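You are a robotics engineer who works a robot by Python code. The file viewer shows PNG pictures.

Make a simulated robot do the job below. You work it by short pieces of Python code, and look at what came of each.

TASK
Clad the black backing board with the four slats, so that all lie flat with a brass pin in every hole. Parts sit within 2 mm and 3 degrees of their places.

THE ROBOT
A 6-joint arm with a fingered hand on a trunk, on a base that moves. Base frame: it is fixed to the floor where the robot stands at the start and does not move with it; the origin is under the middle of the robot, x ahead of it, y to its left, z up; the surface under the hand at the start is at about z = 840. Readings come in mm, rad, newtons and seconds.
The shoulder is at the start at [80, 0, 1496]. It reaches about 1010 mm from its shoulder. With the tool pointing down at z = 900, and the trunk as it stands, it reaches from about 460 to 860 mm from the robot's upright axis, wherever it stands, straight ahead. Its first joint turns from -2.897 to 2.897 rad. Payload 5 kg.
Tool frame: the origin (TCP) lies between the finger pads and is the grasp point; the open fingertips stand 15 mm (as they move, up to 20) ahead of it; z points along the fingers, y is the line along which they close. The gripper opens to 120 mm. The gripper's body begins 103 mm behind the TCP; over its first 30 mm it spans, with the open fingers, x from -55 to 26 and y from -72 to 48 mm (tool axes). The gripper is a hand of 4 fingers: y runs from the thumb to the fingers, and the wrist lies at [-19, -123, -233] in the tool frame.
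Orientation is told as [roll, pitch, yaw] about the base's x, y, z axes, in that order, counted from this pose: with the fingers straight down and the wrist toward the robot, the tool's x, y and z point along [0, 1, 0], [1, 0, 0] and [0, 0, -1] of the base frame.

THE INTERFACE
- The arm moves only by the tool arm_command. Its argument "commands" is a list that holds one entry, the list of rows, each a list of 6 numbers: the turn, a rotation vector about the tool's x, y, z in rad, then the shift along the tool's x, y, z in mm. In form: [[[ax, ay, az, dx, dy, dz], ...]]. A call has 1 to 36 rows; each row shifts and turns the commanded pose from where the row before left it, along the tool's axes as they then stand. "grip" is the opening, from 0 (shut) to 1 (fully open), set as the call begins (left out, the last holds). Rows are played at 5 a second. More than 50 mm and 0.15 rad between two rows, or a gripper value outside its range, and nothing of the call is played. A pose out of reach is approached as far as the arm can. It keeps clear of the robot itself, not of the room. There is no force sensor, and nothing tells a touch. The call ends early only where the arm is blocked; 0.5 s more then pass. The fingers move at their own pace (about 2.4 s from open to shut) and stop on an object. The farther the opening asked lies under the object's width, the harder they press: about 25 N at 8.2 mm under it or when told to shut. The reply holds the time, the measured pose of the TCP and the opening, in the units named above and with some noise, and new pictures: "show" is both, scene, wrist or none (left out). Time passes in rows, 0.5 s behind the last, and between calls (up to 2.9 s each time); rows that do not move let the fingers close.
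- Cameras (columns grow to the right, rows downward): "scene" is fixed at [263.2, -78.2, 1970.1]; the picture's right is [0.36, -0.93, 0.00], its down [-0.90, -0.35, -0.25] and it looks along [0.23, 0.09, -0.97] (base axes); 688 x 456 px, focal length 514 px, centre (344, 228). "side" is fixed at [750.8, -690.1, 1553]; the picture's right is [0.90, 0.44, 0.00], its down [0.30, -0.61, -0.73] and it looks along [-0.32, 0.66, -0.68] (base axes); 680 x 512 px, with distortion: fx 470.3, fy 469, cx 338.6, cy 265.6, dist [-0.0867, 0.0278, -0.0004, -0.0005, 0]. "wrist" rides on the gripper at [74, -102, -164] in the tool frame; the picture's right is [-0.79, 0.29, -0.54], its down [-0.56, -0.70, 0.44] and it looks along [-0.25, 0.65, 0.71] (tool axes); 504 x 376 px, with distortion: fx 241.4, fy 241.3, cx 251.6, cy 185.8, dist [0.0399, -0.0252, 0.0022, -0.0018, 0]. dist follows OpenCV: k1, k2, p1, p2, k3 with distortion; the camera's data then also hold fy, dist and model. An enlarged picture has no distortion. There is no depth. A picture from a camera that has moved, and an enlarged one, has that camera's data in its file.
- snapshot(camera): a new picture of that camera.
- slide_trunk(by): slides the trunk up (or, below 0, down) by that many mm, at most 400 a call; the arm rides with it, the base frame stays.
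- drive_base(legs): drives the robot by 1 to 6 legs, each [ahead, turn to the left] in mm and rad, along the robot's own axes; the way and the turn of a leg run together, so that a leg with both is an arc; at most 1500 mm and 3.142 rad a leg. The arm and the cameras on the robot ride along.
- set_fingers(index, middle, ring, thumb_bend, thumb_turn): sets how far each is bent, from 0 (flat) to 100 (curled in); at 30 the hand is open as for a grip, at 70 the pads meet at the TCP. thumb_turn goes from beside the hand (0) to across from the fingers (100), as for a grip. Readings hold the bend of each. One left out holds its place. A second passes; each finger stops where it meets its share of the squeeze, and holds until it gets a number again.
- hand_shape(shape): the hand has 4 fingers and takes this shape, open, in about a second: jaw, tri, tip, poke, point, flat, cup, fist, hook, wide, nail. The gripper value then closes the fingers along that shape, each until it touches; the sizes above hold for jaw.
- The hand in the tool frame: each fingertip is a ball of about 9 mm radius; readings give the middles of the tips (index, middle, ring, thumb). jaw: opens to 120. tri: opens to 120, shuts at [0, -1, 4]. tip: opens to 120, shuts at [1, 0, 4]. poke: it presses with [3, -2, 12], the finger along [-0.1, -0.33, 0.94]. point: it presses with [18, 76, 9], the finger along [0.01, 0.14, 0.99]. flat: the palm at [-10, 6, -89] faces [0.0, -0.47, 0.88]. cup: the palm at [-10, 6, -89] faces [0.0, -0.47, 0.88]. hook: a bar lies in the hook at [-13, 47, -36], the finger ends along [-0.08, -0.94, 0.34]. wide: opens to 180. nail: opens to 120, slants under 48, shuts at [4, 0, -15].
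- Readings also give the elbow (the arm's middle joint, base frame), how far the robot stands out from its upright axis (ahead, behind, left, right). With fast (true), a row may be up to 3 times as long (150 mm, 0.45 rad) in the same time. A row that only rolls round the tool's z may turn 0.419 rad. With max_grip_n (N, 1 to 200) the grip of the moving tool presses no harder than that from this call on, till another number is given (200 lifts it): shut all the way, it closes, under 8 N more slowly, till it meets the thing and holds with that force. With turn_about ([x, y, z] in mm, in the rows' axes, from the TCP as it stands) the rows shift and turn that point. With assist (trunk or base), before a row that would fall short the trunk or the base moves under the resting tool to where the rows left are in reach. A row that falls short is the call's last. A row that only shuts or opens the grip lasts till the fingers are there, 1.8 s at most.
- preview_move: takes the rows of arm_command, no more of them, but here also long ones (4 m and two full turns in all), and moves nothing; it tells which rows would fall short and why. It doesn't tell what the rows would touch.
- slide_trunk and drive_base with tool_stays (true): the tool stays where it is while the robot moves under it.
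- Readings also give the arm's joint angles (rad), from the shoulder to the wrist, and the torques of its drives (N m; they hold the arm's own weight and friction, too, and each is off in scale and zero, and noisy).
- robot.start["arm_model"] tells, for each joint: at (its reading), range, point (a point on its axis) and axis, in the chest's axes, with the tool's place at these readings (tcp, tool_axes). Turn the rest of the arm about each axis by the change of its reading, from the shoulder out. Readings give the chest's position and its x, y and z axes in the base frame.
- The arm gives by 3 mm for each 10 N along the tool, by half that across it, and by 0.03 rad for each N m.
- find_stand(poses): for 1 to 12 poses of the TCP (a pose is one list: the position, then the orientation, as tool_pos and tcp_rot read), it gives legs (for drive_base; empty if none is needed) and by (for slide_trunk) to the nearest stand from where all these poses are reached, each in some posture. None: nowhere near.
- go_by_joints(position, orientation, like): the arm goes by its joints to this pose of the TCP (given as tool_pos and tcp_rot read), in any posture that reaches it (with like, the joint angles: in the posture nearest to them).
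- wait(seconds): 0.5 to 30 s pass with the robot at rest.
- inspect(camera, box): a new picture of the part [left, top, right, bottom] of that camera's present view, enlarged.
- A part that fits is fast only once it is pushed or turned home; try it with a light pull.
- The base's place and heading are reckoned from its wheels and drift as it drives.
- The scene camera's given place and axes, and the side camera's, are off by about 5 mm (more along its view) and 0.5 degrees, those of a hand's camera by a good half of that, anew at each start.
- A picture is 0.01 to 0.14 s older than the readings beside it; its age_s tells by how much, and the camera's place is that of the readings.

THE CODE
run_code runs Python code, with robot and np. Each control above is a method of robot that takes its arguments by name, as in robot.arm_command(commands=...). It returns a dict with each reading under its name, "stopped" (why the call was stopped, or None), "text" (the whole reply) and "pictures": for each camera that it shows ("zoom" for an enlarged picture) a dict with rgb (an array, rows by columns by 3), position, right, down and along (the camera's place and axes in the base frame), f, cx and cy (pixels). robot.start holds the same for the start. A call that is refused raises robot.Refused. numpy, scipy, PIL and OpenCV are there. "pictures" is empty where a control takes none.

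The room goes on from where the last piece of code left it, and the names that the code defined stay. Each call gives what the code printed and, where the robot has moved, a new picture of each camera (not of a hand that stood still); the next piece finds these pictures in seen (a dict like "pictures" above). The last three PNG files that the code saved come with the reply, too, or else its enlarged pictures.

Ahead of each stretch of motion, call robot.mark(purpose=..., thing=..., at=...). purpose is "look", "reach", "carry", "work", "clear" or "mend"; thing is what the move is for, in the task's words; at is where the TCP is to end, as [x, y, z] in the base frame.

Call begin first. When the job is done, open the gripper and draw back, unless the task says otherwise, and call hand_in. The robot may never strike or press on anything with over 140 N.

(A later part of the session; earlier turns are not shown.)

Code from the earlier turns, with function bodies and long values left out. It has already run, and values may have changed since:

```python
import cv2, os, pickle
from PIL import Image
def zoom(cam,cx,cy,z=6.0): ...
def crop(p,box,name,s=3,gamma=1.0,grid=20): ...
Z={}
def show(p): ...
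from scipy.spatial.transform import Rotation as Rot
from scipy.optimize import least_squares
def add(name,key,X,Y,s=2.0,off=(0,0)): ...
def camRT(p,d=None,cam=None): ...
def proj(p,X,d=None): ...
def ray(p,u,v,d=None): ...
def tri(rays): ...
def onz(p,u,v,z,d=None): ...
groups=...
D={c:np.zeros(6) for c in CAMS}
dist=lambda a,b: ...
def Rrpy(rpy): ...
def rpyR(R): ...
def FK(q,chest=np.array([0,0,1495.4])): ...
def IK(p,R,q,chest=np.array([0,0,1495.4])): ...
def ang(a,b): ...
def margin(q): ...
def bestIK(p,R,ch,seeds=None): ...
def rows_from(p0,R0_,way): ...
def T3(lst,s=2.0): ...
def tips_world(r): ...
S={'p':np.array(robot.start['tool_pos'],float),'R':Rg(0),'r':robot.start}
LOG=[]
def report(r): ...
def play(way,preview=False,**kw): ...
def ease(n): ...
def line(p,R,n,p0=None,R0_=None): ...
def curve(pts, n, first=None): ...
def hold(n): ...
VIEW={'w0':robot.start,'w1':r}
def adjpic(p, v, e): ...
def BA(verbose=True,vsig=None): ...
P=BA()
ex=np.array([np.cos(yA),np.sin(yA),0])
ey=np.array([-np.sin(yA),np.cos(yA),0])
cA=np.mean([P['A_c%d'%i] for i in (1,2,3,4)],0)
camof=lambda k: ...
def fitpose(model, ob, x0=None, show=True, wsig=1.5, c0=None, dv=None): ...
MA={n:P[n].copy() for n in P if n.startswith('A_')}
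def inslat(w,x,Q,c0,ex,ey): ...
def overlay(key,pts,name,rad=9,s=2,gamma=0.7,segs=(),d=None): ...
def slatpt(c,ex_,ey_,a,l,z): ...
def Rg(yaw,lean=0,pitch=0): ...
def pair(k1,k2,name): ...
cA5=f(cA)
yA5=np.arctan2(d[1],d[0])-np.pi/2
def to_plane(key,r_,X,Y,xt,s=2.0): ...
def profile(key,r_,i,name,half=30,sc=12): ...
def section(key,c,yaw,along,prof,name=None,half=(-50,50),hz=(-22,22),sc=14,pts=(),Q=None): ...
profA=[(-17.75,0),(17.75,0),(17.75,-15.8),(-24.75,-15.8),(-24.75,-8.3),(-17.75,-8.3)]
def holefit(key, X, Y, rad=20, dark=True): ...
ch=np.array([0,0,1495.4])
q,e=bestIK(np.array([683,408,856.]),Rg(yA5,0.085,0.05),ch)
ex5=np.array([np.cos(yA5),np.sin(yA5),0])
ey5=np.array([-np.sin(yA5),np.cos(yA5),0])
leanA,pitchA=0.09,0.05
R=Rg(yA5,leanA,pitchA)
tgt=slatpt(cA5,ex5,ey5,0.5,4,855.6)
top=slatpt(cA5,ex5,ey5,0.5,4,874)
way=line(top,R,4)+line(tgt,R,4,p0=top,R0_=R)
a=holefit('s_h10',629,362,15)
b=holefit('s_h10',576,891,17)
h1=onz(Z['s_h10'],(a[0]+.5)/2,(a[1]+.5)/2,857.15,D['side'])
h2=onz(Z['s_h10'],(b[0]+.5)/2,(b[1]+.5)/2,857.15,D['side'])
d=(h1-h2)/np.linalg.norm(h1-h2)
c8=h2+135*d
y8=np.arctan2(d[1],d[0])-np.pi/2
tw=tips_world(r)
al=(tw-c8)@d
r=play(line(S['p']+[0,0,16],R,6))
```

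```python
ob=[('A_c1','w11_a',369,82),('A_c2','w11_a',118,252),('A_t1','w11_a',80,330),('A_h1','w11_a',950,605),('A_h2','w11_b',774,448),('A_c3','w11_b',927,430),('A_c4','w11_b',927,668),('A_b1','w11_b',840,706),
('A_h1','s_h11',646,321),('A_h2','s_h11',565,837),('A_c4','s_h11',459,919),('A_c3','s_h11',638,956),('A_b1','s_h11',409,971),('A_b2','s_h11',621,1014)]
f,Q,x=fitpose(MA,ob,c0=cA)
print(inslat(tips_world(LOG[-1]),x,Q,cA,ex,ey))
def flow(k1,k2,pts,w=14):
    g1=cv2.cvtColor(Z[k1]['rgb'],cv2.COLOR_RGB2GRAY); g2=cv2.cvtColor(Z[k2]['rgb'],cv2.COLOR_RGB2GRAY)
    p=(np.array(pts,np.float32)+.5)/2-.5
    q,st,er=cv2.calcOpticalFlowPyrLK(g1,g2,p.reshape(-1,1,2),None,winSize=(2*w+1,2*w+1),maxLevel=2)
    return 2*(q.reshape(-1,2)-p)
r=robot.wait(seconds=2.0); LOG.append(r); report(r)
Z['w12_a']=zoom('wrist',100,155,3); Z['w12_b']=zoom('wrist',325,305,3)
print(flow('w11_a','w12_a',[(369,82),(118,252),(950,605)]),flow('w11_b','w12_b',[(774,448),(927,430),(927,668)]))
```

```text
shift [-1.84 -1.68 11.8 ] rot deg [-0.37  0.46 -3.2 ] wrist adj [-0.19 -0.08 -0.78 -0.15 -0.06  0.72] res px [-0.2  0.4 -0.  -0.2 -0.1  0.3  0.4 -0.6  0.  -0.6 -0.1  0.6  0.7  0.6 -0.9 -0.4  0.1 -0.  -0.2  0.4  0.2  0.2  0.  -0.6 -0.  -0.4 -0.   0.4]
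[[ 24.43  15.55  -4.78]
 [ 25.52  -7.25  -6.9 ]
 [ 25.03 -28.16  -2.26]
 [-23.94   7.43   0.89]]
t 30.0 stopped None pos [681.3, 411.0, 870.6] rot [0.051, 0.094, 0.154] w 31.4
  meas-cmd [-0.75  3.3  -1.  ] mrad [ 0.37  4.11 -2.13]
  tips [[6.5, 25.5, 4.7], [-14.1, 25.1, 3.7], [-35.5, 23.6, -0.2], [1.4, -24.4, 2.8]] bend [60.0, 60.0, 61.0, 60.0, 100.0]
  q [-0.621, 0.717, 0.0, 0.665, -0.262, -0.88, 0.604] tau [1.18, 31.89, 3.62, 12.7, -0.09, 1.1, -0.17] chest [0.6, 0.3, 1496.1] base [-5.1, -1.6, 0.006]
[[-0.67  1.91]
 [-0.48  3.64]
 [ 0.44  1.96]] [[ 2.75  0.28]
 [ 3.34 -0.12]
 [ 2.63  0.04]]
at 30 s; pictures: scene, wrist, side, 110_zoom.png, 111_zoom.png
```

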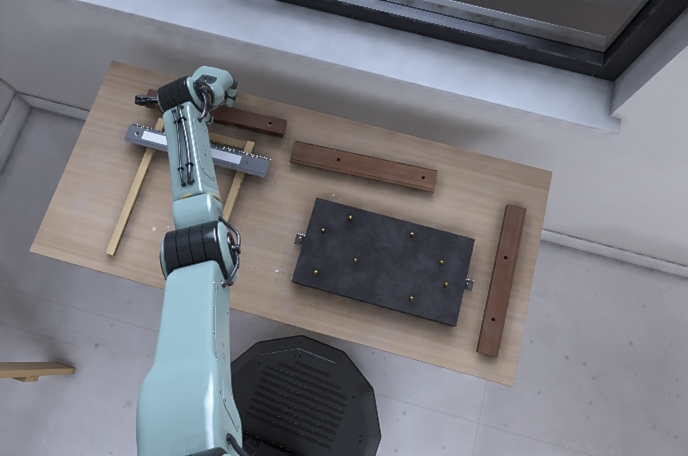

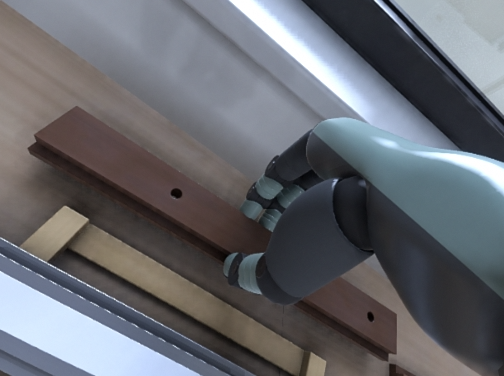

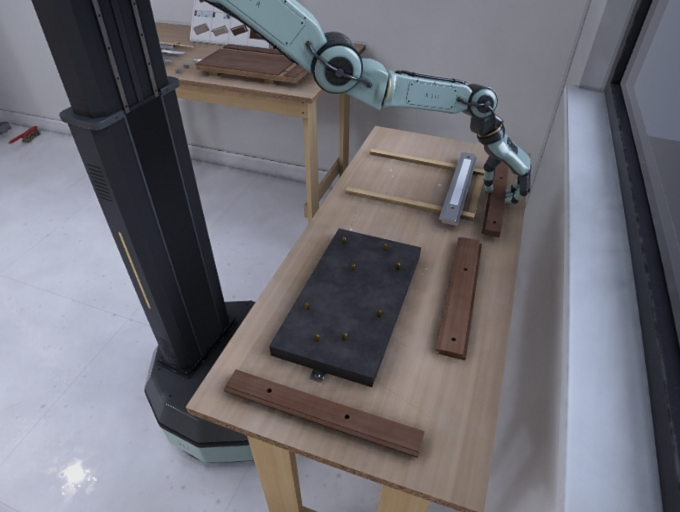

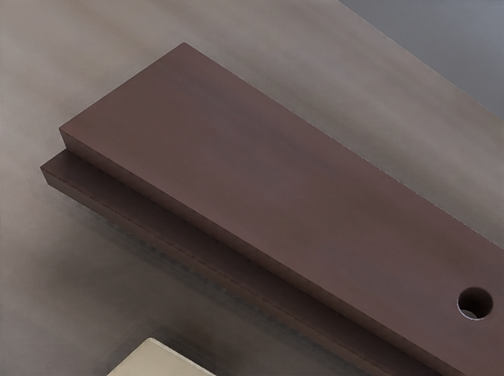

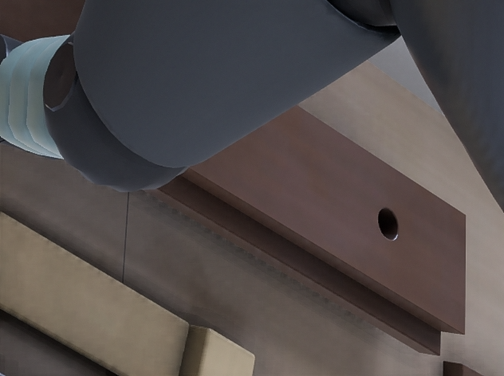

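```python
def refine_corner(key,X,Y,w=5):
    g=cv2.cvtColor(Z[key]['rgb'],cv2.COLOR_RGB2GRAY)
    p=np.array([[[(X+.5)/2-.5,(Y+.5)/2-.5]]],np.float32)
    q=cv2.cornerSubPix(g,p,(w,w),(-1,-1),(3,40,0.001))[0,0]; return 2*(q+.5)-.5
def ncc_shift(k1,k2,X,Y,w=10,s=8):
    g=[cv2.cvtColor(Z[k]['rgb'],cv2.COLOR_RGB2GRAY).astype(np.float32) for k in (k1,k2)]
    x,y=int(X/2),int(Y/2); T=g[0][y-w:y+w+1,x-w:x+w+1]; I=g[1][y-w-s:y+w+s+1,x-w-s:x+w+s+1]
    m=cv2.matchTemplate(I,T,cv2.TM_CCOEFF_NORMED); j,i=np.unravel_index(m.argmax(),m.shape)
    sub=lambda a,b,c:(a-c)/(2*(a-2*b+c))
    return 2*np.array([i-s+sub(*m[j,i-1:i+2]),j-s+sub(*m[j-1:j+2,i])])
ptsl=[('A_c1','a',369,82),('A_c2','a',118,252),('A_t1','a',80,330),('A_h1','a',950,605),('A_h2','b',774,448),('A_c3','b',927,430),('A_c4','b',927,668),('A_b1','b',878,709)]
sh=[ncc_shift('w11_'+k,'w12_'+k,X,Y,w=(20 if 'h' in n else 9),s=5) for n,k,X,Y in ptsl]; print(np.array(sh))
c11=f(cA); W=np.array([f(MA[n]) for n,_,_,_ in ptsl]); e1=Q@ex; e2=Q@ey; e3=Q@np.array([0,0,1.]); E=np.array([e1,e2,e3])
def res(v):
    W2=c11+v[:3]@E+Rot.from_rotvec(v[3:]@E*1e-3).apply(W-c11)
    return np.concatenate([2*(proj(Z['w11_'+k],W2[i],D['wrist'])-proj(Z['w11_'+k],W[i],D['wrist']))-sh[i] for i,(n,k,_,_) in enumerate(ptsl)])
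s=least_squares(res,np.zeros(6)); print('across,along,up mm; rot about those mrad',s.x,'res',s.fun)
print('dz at thumb',s.x[2]+17.75*s.x[4]*1e-3,'at fingers',s.x[2]-17.75*s.x[4]*1e-3)
```

```text
[[-0.6   2.44]
 [-0.15  4.03]
 [ 0.4   4.01]
 [ 0.21  1.83]
 [ 2.66  0.44]
 [ 3.56  0.23]
 [ 2.55 -0.04]
 [ 1.75  0.2 ]]
across,along,up mm; rot about those mrad [-0.13 -0.16  0.1  -1.65 -6.23  0.97] res [-0.1  -0.12 -0.03  0.05  0.14 -0.02 -0.02  0.06 -0.16  0.02 -0.24 -0.07 -0.1   0.47  0.48 -0.4 ]
dz at thumb -0.008911472960686936 at fingers 0.21231741972456897
at 30 s; pictures: none, as the robot has not moved
```

```python
WR=np.array([-19,-123,-233.])
def trap(n,na):
    v=np.minimum(1,np.minimum((np.arange(n)+0.7)/na,(n-np.arange(n)-0.3)/na)); return np.cumsum(v)/v.sum()
def checkIK(way,q,ch=np.array([0,0,1495.4]),every=3):
    for i,(p,R_) in enumerate(way):
        q,e=IK(p,R_,q,ch)
        if i%every==0 or i==len(way)-1: print(i,p,q,round(e,1))
    return q
yaw0=yA5; yaw1=np.radians(187.6)
pend=np.array([446,380,871.0]); 
w0=S['p']+S['R']@WR; w1=pend+Rg(yaw1,leanA,pitchA)@WR
ss=trap(26,4.5)
way=[(S['p']+[0,0,h],S['R']) for h in (4,12,21)]
for i,s_ in enumerate(ss):
    R_=Rg(yaw0+(yaw1-yaw0)*s_,leanA,pitchA); h=[28,32][i] if i<2 else 33
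    if i>=23: h=[31,27,21][i-23]
    way.append((w0+(w1-w0)*s_+[0,0,h]-R_@WR,R_))
way+=[(pend+[0,0,h],Rg(yaw1,leanA,pitchA)) for h in (14,8,3,0)]
checkIK(way,np.array(r['joint angles']))
play(way,preview=True);
```

```text
0 [682.05 407.7  875.6 ] [-0.62  0.7   0.    0.7  -0.26 -0.9   0.59] 0.0
3 [680.7  410.25 899.6 ] [-0.62  0.68  0.    0.82 -0.23 -0.99  0.54] 0.0
6 [661.83 437.76 904.55] [-0.63  0.68  0.    0.84 -0.08 -0.97  0.24] 0.0
9 [619.51 472.79 904.46] [-0.65  0.68  0.    0.84  0.18 -0.99 -0.25] 0.0
12 [569.47 490.39 904.38] [-0.66  0.68  0.    0.83  0.39 -1.1  -0.71] 0.0
15 [519.63 488.93 904.3 ] [-0.68  0.68  0.    0.83  0.52 -1.28 -1.11] 0.0
18 [477.84 470.2  904.22] [-0.7   0.69  0.    0.82  0.56 -1.49 -1.47] 0.0
21 [450.55 439.09 904.14] [-0.71  0.69  0.    0.81  0.52 -1.7  -1.82] 0.0
24 [441.58 402.71 904.05] [-0.73  0.7   0.    0.81  0.41 -1.89 -2.19] 0.0
27 [445.36 381.71 898.  ] [-0.74  0.7   0.    0.77  0.3  -1.95 -2.45] 0.0
30 [446. 380. 879.] [-0.74  0.73  0.    0.67  0.29 -1.88 -2.49] 0.0
32 [446. 380. 871.] [-0.74  0.74  0.    0.62  0.28 -1.84 -2.5 ] 0.0
33 rows, max 0.14231139158907713 18.515855928310184
every row is in reach
fingertips at the last pose, as now bent (base frame): [[423.0, 371.0, 863.0], [420.0, 392.0, 863.0], [418.0, 413.0, 866.0], [471.0, 384.0, 870.0]]
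at 30 s; pictures: scene, wrist, side
```

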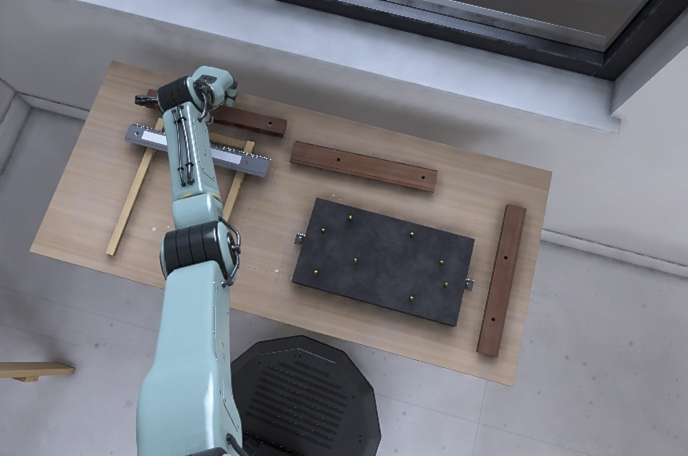

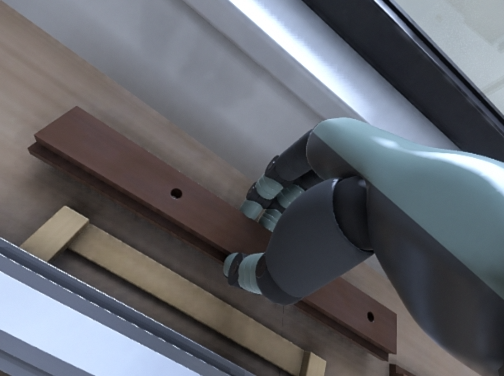

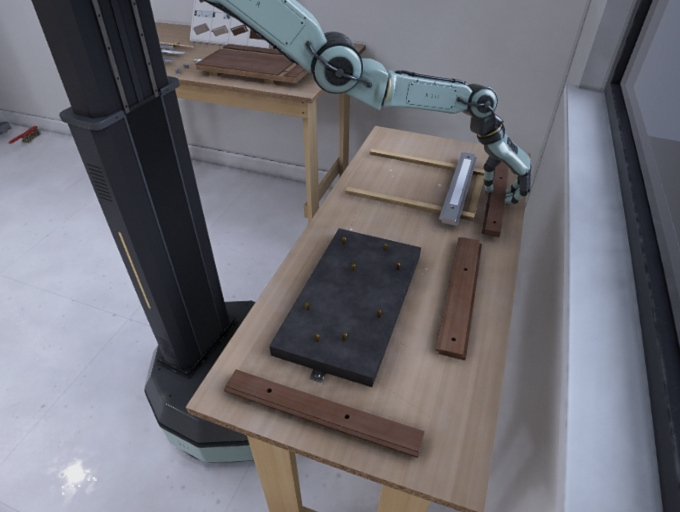

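```python
robot.mark(purpose='carry',thing='first slat (dark, tongue only)',at=[446.0,380.0,871.0])
r=play(way)
Z['s_h13']=zoom('side',420,185,5); Z['w13_a']=zoom('wrist',100,155,3); Z['w13_b']=zoom('wrist',325,305,3)
crop(Z['s_h13'],[0,0,680,513],'a.png',s=2,gamma=0.7,grid=40)
crop(Z['w13_a'],[0,0,504,376],'b.png',s=2,gamma=0.7,grid=40)
crop(Z['w13_b'],[0,0,504,376],'c.png',s=2,gamma=0.7,grid=40)
```

```text
t 36.9 stopped None pos [446.4, 382.0, 871.6] rot [0.052, 0.089, -3.01] w 31.3
  meas-cmd [0.4 2.  0.6] mrad [-2.11  0.73 -1.23]
  tips [[8.0, 24.0, 4.4], [-14.1, 25.1, 3.7], [-36.2, 23.7, 0.3], [0.3, -25.2, 2.9]] bend [60.0, 60.0, 60.0, 60.0, 100.0]
  q [-0.744, 0.75, 0.0, 0.599, 0.283, -1.834, -2.505] tau [2.41, 29.07, 3.81, 9.97, 0.91, -1.53, -0.14] chest [0.6, 0.4, 1496.1] base [-5.1, -1.6, 0.006]
at 37 s; pictures: scene, wrist, side, a.png, b.png, c.png
```

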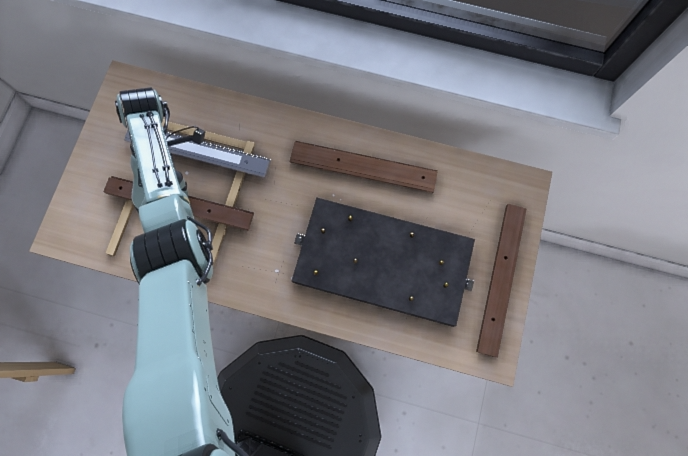

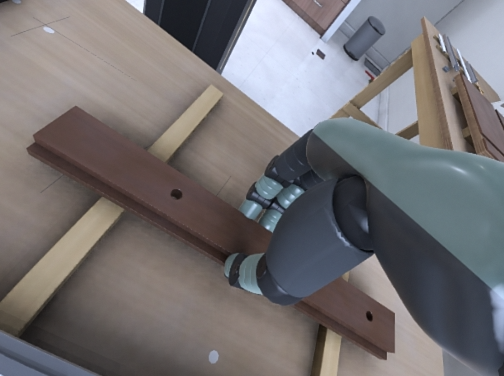

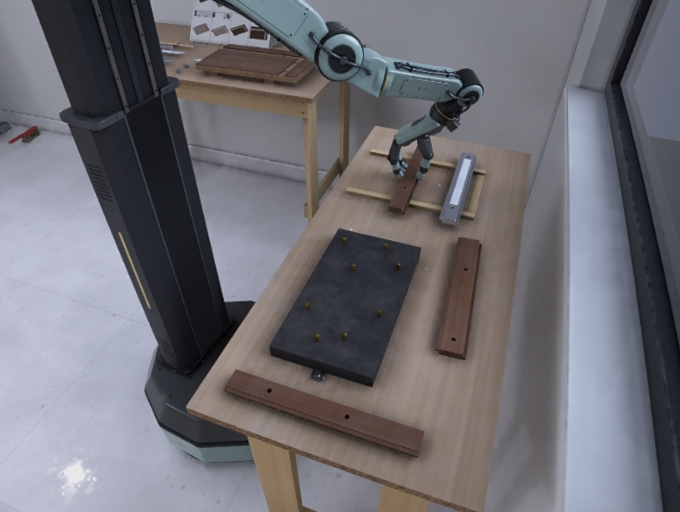

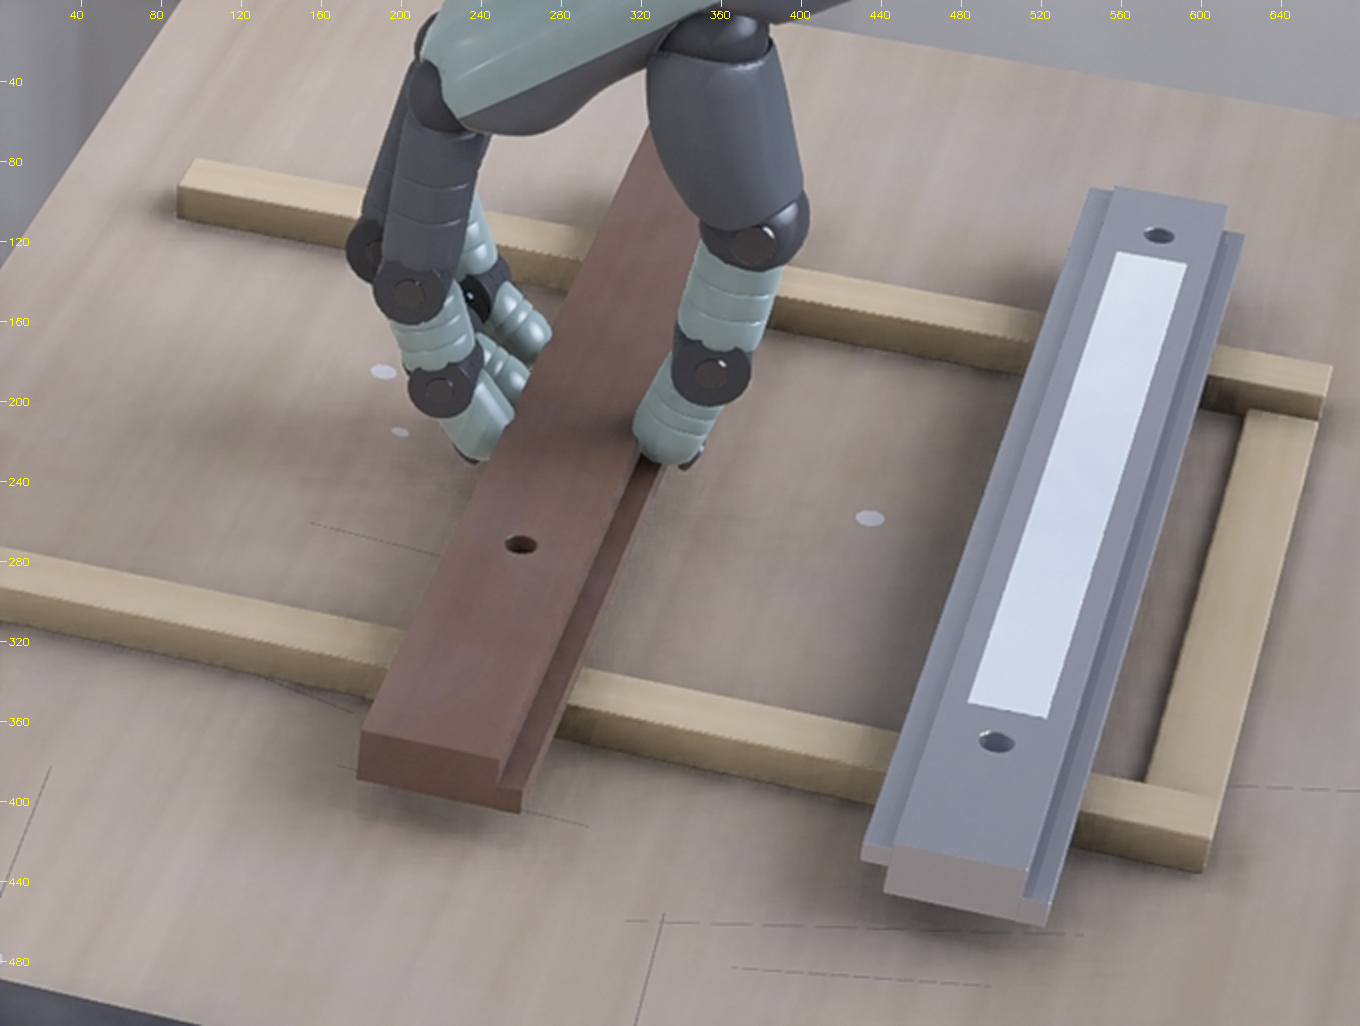

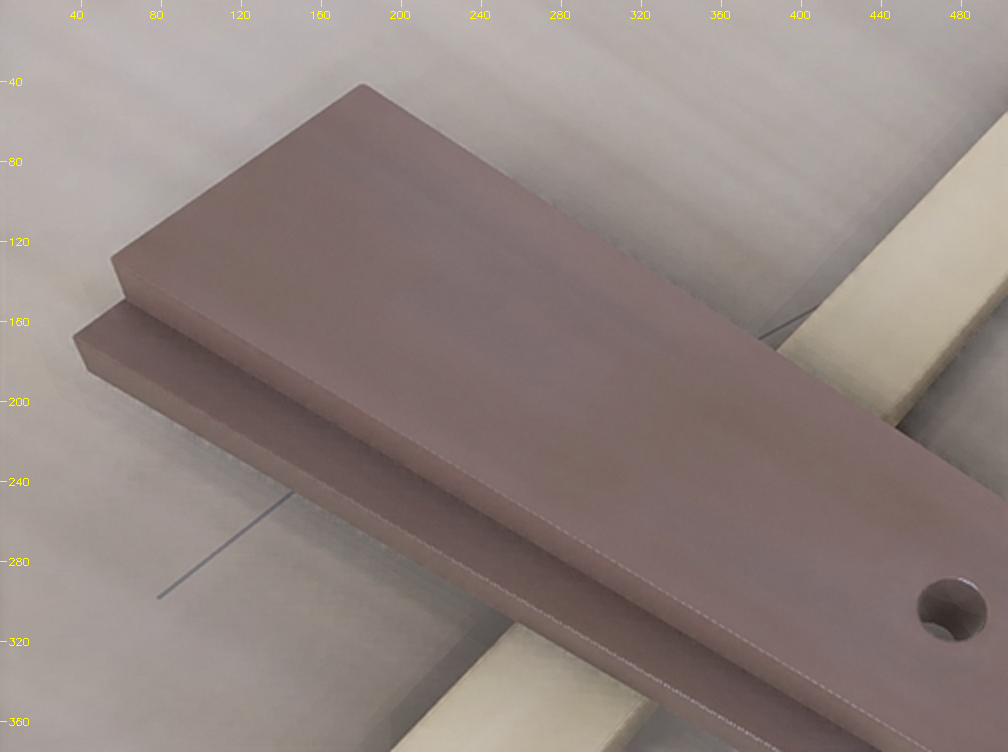

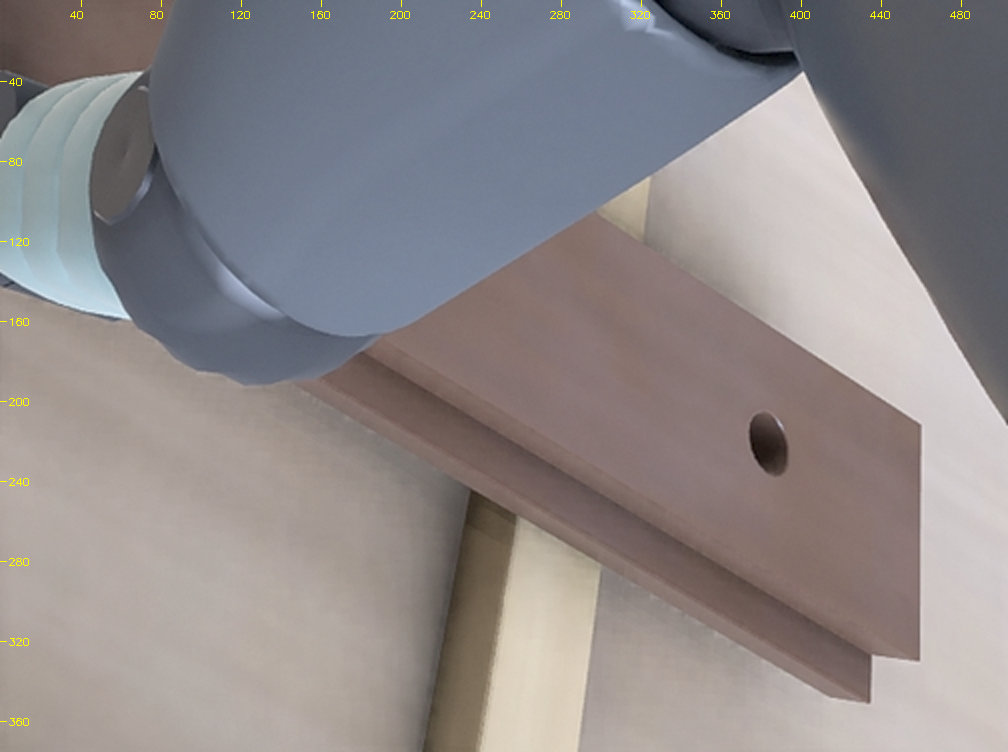

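```python
VIEW['w13']=r
Z['c_13a']=zoom('scene',135,215); Z['c_13b']=zoom('scene',250,240)
Z['w13_c']=zoom('wrist',84,62,3)
crop(Z['c_13a'],[0,0,688,456],'a.png',s=2,gamma=0.7,grid=40)
crop(Z['c_13b'],[0,0,688,456],'b.png',s=2,gamma=0.7,grid=40)
crop(Z['w13_c'],[0,0,504,376],'c.png',s=2,gamma=0.7,grid=40)
```

```text
at 37 s; pictures: a.png, b.png, c.png
```

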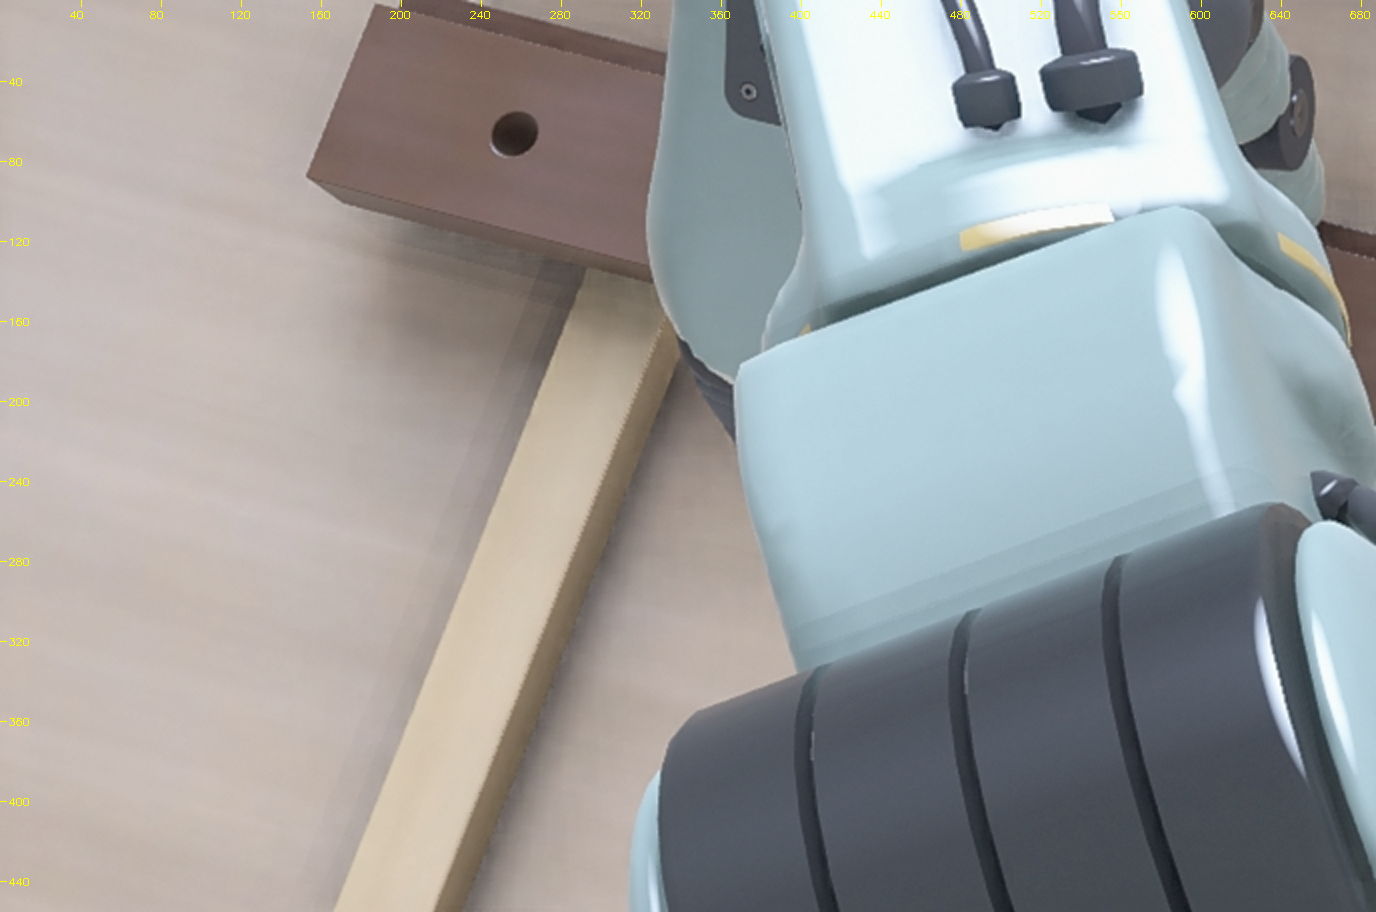

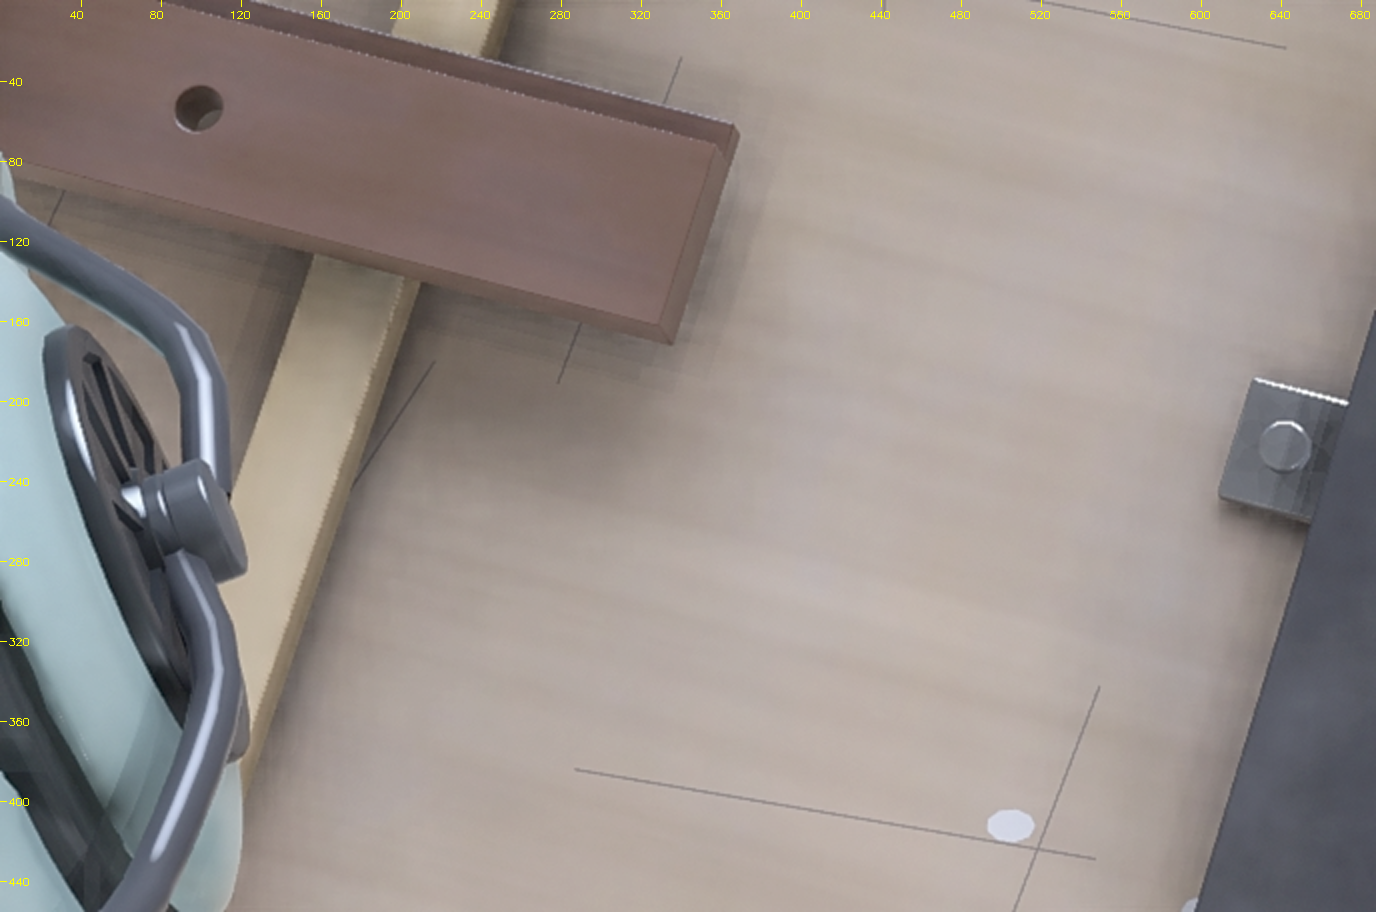

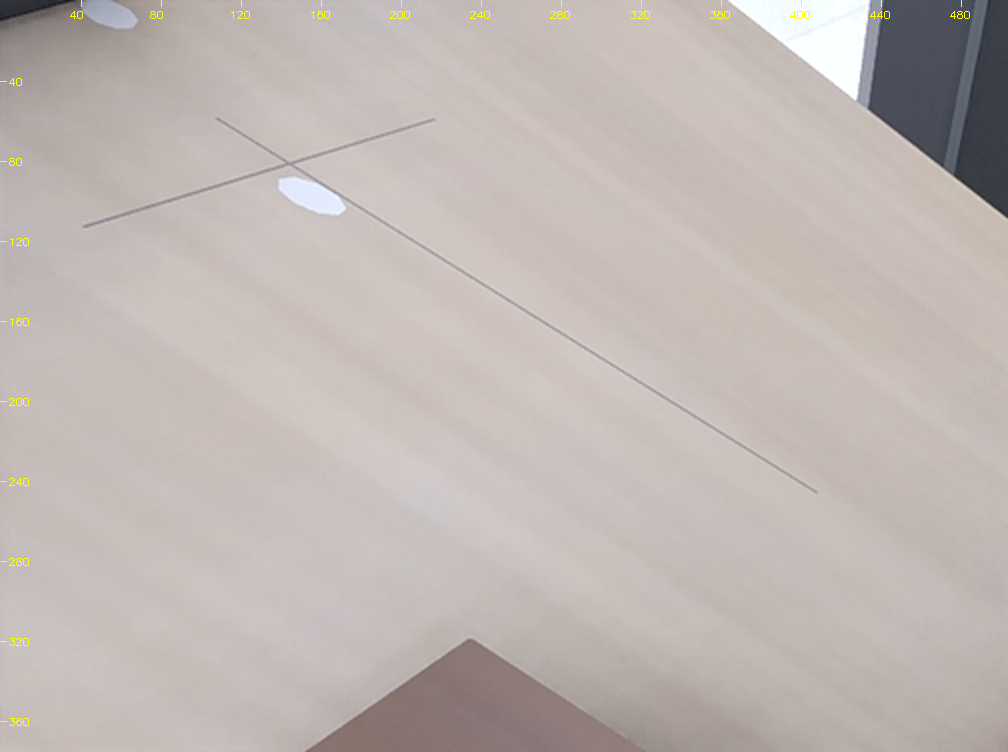

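```python
for n,l in {'t_x':[('c_13b',1039,849),('w13_c',290,163)],'t_e1':[('c_13b',575,769),('w13_c',817,492)],'t_e2':[('c_13b',1100,686),('w13_c',83,227)],'t_e3':[('c_13b',1096,859),('w13_c',216,118)],
 't_e4':[('c_13b',681,57),('w13_a',157,599),('s_h13',588,826)],'R_h1':[('c_13b',199,108),('w13_a',952,609),('s_h13',521,544)],'R_h2':[('c_13a',514,133),('w13_b',769,443)],
 'R_c1':[('c_13b',659,323),('w13_a',363,84),('s_h13',363,729)],'R_c2':[('c_13b',715,143),('w13_a',111,258),('s_h13',499,758)],'R_t1':[('c_13b',735,125),('w13_a',73,337),('s_h13',521,789)],
 'R_c3':[('c_13a',306,176),('w13_b',921,424)],'R_c4':[('c_13a',376,4),('w13_b',920,661)],
 'A9_h1':[('w9_a',907,670),('s_h9',629,362)],'A9_h2':[('w9_b',713,487),('s_h9',576,891)],'A9_c1':[('w9_a',328,148),('s_h9',721,174)],'A9_c3':[('w9_b',854,466),('s_h9',655,1009)],
 'A4_h1':[('w4_a',901,637),('s_h4',598,411)],'A4_h2':[('w4_b',770,474),('s_h4',587,944)],'A4_c1':[('w4_a',275,99),('s_h4',676,220)],
 'r_2':[('w9_a',252,674),('w4_a',298,600)]}.items():
    for k,X,Y in l: add(n,k,X,Y)
VIEW['w9']=[q for q in LOG if abs(q['t']-22.5)<0.1][0]; VIEW['w4']=[q for q in LOG if abs(q['t']-10.3)<0.1][0]
groups['table']+=['t_x','t_e1','t_e2','t_e3','t_e4']; groups['slat']+=['A9_h1','A9_h2','A9_c1','A9_c3','A4_h1','A4_h2','A4_c1']
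tipobs=[]
vs={v:np.array([.7,.7,.7,2,2,2.]) for v in VIEW}
Pold=P; P=BA(vsig=vs)
for n in ['A_h1','A_h2','p4L','p4R','t_spot1','A_b1','D_h1','G_h1']: print(n,P[n],P[n]-Pold[n])
for n in P:
    if n.startswith('R_'): print(n,P[n])
```

```text
cams
 [[-3.2  -0.36 -2.32  4.47 -5.58  5.7 ]
 [-0.06  1.01 -1.15 -0.88 -2.4   1.77]
 [-0.73 -0.59  1.65 -2.09 -1.86  0.93]
 [ 1.67  0.09  0.45  0.3  -1.02 -0.02]
 [-0.04  0.12 -0.51 -0.43 -0.03  0.56]
 [-0.04 -0.02  0.01  0.77  0.23  0.5 ]
 [-0.24  0.11 -0.07 -0.22  0.17 -0.83]
 [-0.85 -0.41  0.09  0.38 -0.07  0.09]]
w0_a [('A_h1', [-0.2, -0.1]), ('A_c1', [-0.0, -0.1]), ('A_c2', [0.1, 0.2]), ('G_h1', [0.2, -0.1]), ('G_w1', [-0.3, -0.1]), ('G_w2', [0.2, 0.3]), ('r_2', [-0.0, -0.3])]
w0_b [('B_h1', [-0.5, -0.1]), ('B_h2', [0.0, -0.0]), ('B_c3', [-0.2, -0.2]), ('B_c4', [-0.1, 0.8]), ('t_spot1', [0.3, 0.2]), ('t_spot2', [0.2, -0.1]), ('bc_FL', [0.2, -0.4])]
w1_a [('A_h1', [0.1, -0.1]), ('A_c2', [-0.0, 0.2]), ('A_t1', [-0.1, 0.1]), ('r_2', [0.1, -0.2])]
w1_b [('A_h2', [-0.2, -0.3]), ('A_c3', [-0.1, 0.0]), ('A_c4', [0.1, 0.5]), ('A_b1', [-0.2, -0.3]), ('B_t', [0.2, 0.0])]
w13_c [('t_x', [-0.3, 0.1]), ('t_e1', [-0.0, 0.2]), ('t_e2', [0.1, -0.1]), ('t_e3', [0.1, -0.0])]
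w13_a [('t_e4', [0.3, -0.2]), ('R_h1', [0.1, 0.1]), ('R_c1', [-0.5, 0.2]), ('R_c2', [-0.1, 0.1]), ('R_t1', [0.2, -0.4])]
s_h13 [('t_e4', [0.2, -0.0]), ('R_h1', [-0.3, -0.0]), ('R_c1', [-0.8, -0.2]), ('R_c2', [0.2, -0.3]), ('R_t1', [0.3, 1.0])]
w13_b [('R_h2', [0.2, 0.2]), ('R_c3', [0.1, 0.1]), ('R_c4', [-0.1, -0.2])]
w9_a [('A9_h1', [0.1, -0.3]), ('A9_c1', [-0.0, 0.2]), ('r_2', [-0.1, 0.0])]
w9_b [('A9_h2', [0.0, -0.2]), ('A9_c3', [-0.1, 0.3])]
w4_a [('A4_h1', [0.0, -0.1]), ('A4_c1', [0.1, -0.1]), ('r_2', [-0.1, 0.3])]
w4_b [('A4_h2', [-0.0, 0.0])]
A_h1 [670.68 479.95 855.97] [ 1.12 -0.   -1.16]
A_h2 [708.52 272.93 856.02] [ 1.14 -0.18 -1.16]
p4L [410.08  38.82 886.22] [ 0.88 -0.39 -1.14]
p4R [ 431.58 -170.51  886.15] [ 0.89 -0.55 -1.14]
t_spot1 [597.35  71.97 840.36] [ 1.03 -0.4  -1.1 ]
A_b1 [690.6  234.2  840.62] [ 1.11 -0.22 -1.14]
D_h1 [ 596.19 -338.09  855.99] [ 1.02 -0.68 -1.16]
G_h1 [564.88 547.79 868.06] [ 1.06  0.06 -1.15]
R_h1 [454.53 313.16 869.14]
R_h2 [431.01 522.23 868.23]
R_c1 [447.47 217.14 869.25]
R_c2 [482.78 221.11 869.17]
R_t1 [489.35 221.56 860.65]
R_c3 [409.36 554.57 868.37]
R_c4 [444.75 558.57 868.14]
at 37 s; pictures: none, as the robot has not moved
```

```python
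S['p']=S['p']+np.array([-0.3,2.2,-0.5])
d=P['R_h2']-P['R_h1']; d[2]=0; d/=np.linalg.norm(d); cR=P['R_h1']+75*d; cR[2]=868.1; yR=np.arctan2(d[1],d[0])-np.pi/2
exR=np.array([np.cos(yR),np.sin(yR),0]); print(cR,np.degrees(yR))
lean2,pitch2=0.04,0.05
gR=slatpt(cR,exR,d,4,6,858.6)
robot.mark(purpose='clear',thing='first slat (dark, tongue only)',at=[float(S['p'][0]),float(S['p'][1]),895.0])
p0=S['p'].copy()
way1=hold(3)+[(p0+[0,0,h],S['R']) for h in (4,12,21)]
ss=trap(25,3.5); way2=[]
for i,s_ in enumerate(ss):
    h=[899,901][i] if i<2 else 901
    if i>=23: h=[898,892][i-23]
    p=p0+(gR-p0)*s_; p[2]=h; p[0]+=22*np.sin(np.pi*s_)**1*(1-s_)*2
    way2.append((p,Rg(yaw1+(yR-yaw1)*s_,leanA+(lean2-leanA)*s_,pitch2)))
checkIK(way1+way2,np.array(r['joint angles']),every=2)
play(way1+way2,preview=True);
```

```text
[446.14 387.69 868.1 ] 6.418904741350694
0 [445.7 382.2 870.5] [-0.75  0.75  0.    0.6   0.28 -1.83 -2.5 ] 0.0
2 [445.7 382.2 870.5] [-0.75  0.75  0.    0.6   0.28 -1.83 -2.5 ] 0.0
4 [445.7 382.2 882.5] [-0.75  0.73  0.    0.68  0.29 -1.89 -2.49] 0.0
6 [446.98 382.31 899.  ] [-0.74  0.71  0.    0.77  0.31 -1.95 -2.44] 0.0
8 [454.47 382.99 901.  ] [-0.7   0.7   0.    0.78  0.37 -1.91 -2.29] 0.0
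10 [463.92 384.08 901.  ] [-0.65  0.67  0.    0.85  0.47 -1.84 -2.05] 0.0
12 [469.93 385.16 901.  ] [-0.61  0.6   0.    0.97  0.54 -1.77 -1.8 ] 0.0
14 [472.43 386.25 901.  ] [-0.59  0.52  0.    1.11  0.57 -1.68 -1.54] 0.0
16 [471.75 387.33 901.  ] [-0.58  0.42  0.    1.26  0.57 -1.58 -1.28] 0.0
18 [468.6  388.42 901.  ] [-0.59  0.33  0.    1.4   0.52 -1.46 -1.  ] 0.0
20 [463.9  389.51 901.  ] [-0.62  0.24  0.    1.53  0.41 -1.35 -0.7 ] 0.0
22 [458.7  390.59 901.  ] [-0.67  0.17  0.    1.62  0.25 -1.26 -0.36] 0.0
24 [454.02 391.68 901.  ] [-0.75  0.13  0.    1.68  0.05 -1.21  0.01] 0.0
26 [450.73 392.76 901.  ] [-0.84  0.11  0.    1.69 -0.18 -1.23  0.4 ] 0.0
28 [449.47 393.73 901.  ] [-0.91  0.13  0.    1.67 -0.35 -1.31  0.72] 0.0
30 [449.45 394.1  892.  ] [-0.93  0.14  0.    1.63 -0.41 -1.32  0.85] 0.0
31 rows, max 0.14431687524237363 9.0
every row is in reach
fingertips at the last pose, as now bent (base frame): [[472.0, 404.0, 886.0], [476.0, 383.0, 886.0], [477.0, 359.0, 889.0], [425.0, 391.0, 890.0]]
at 37 s; pictures: scene, wrist, side
```

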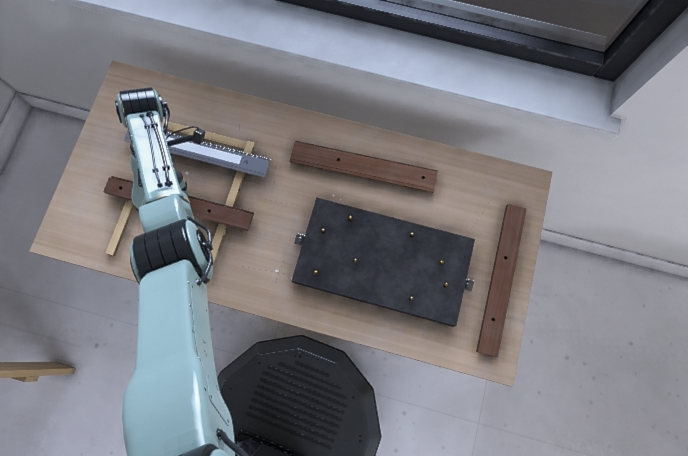

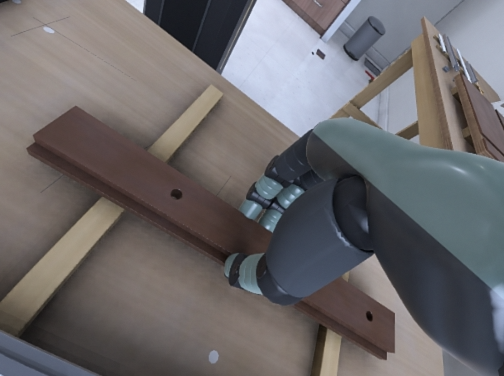

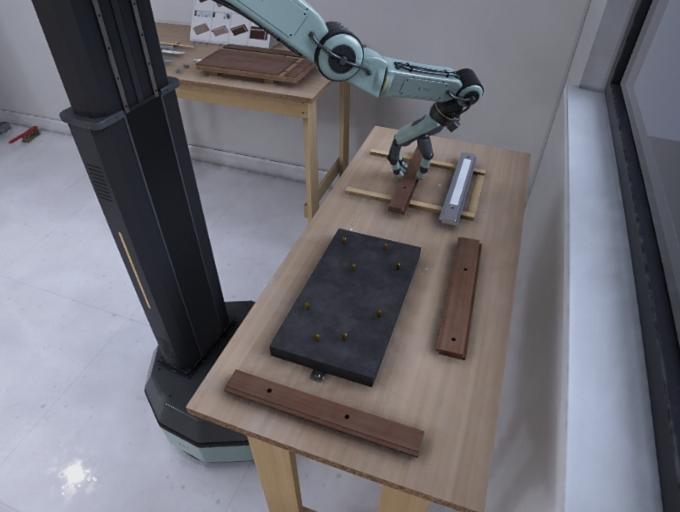

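```python
r=play(way1,grip=0.48)
robot.mark(purpose='reach',thing='first slat (dark, tongue only)',at=[float(v) for v in gR])
R=Rg(yR,lean2,pitch2)
r=play(way2+[(np.array([gR[0],gR[1],h]),R) for h in (882,871,863,gR[2])])
print(tips_world(r))
Z['s_h14']=zoom('side',415,185,6)
crop(Z['s_h14'],[0,0,680,513],'a.png',s=2,gamma=0.7,grid=40)
profA2=[(-a,h) for a,h in profA]
tw=tips_world(r); al=(tw-cR)@d
Image.fromarray(np.vstack([section('s_h14',cR,yR,al[3],profA2,pts=[tw[3]],hz=(-30,14)),section('s_h14',cR,yR,al[2],profA2,pts=[tw[2]],hz=(-30,14))])).save('b.png')
```

```text
t 39.6 stopped None pos [447.9, 381.8, 891.6] rot [0.05, 0.089, -3.009] w 56.9
  meas-cmd [ 2.2 -0.4  0.1] mrad [-0.13  0.99 -0.05]
  tips [[7.8, 38.0, 4.5], [-14.5, 37.5, 5.2], [-36.5, 38.3, 1.6], [0.4, -38.3, 3.3]] bend [51.0, 51.0, 51.0, 51.0, 100.0]
  q [-0.744, 0.721, 0.0, 0.721, 0.291, -1.92, -2.478] tau [0.82, 29.27, 2.64, 9.96, 0.74, -1.2, -0.29] chest [0.3, 0.3, 1496.1] base [-5.1, -1.6, 0.006]
t 45.7 stopped None pos [450.4, 395.1, 857.4] rot [0.048, 0.044, 0.11] w 56.9
  meas-cmd [ 0.95  1.   -1.2 ] mrad [-2.43  3.75 -1.95]
  tips [[7.8, 38.0, 4.5], [-14.5, 37.5, 5.2], [-36.5, 38.3, 1.6], [0.4, -38.3, 3.3]] bend [51.0, 51.0, 51.0, 51.0, 100.0]
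  q [-0.932, 0.145, 0.0, 1.529, -0.424, -1.237, 0.89] tau [1.76, 17.8, 3.06, 12.02, -0.65, 0.8, -0.03] chest [0.2, 0.1, 1496.1] base [-5.1, -1.6, 0.006]
[[487.07 407.21 851.61]
 [488.94 385.04 849.87]
 [492.28 363.12 852.37]
 [412.16 391.44 855.81]]
at 46 s; pictures: scene, wrist, side, a.png, b.png
```

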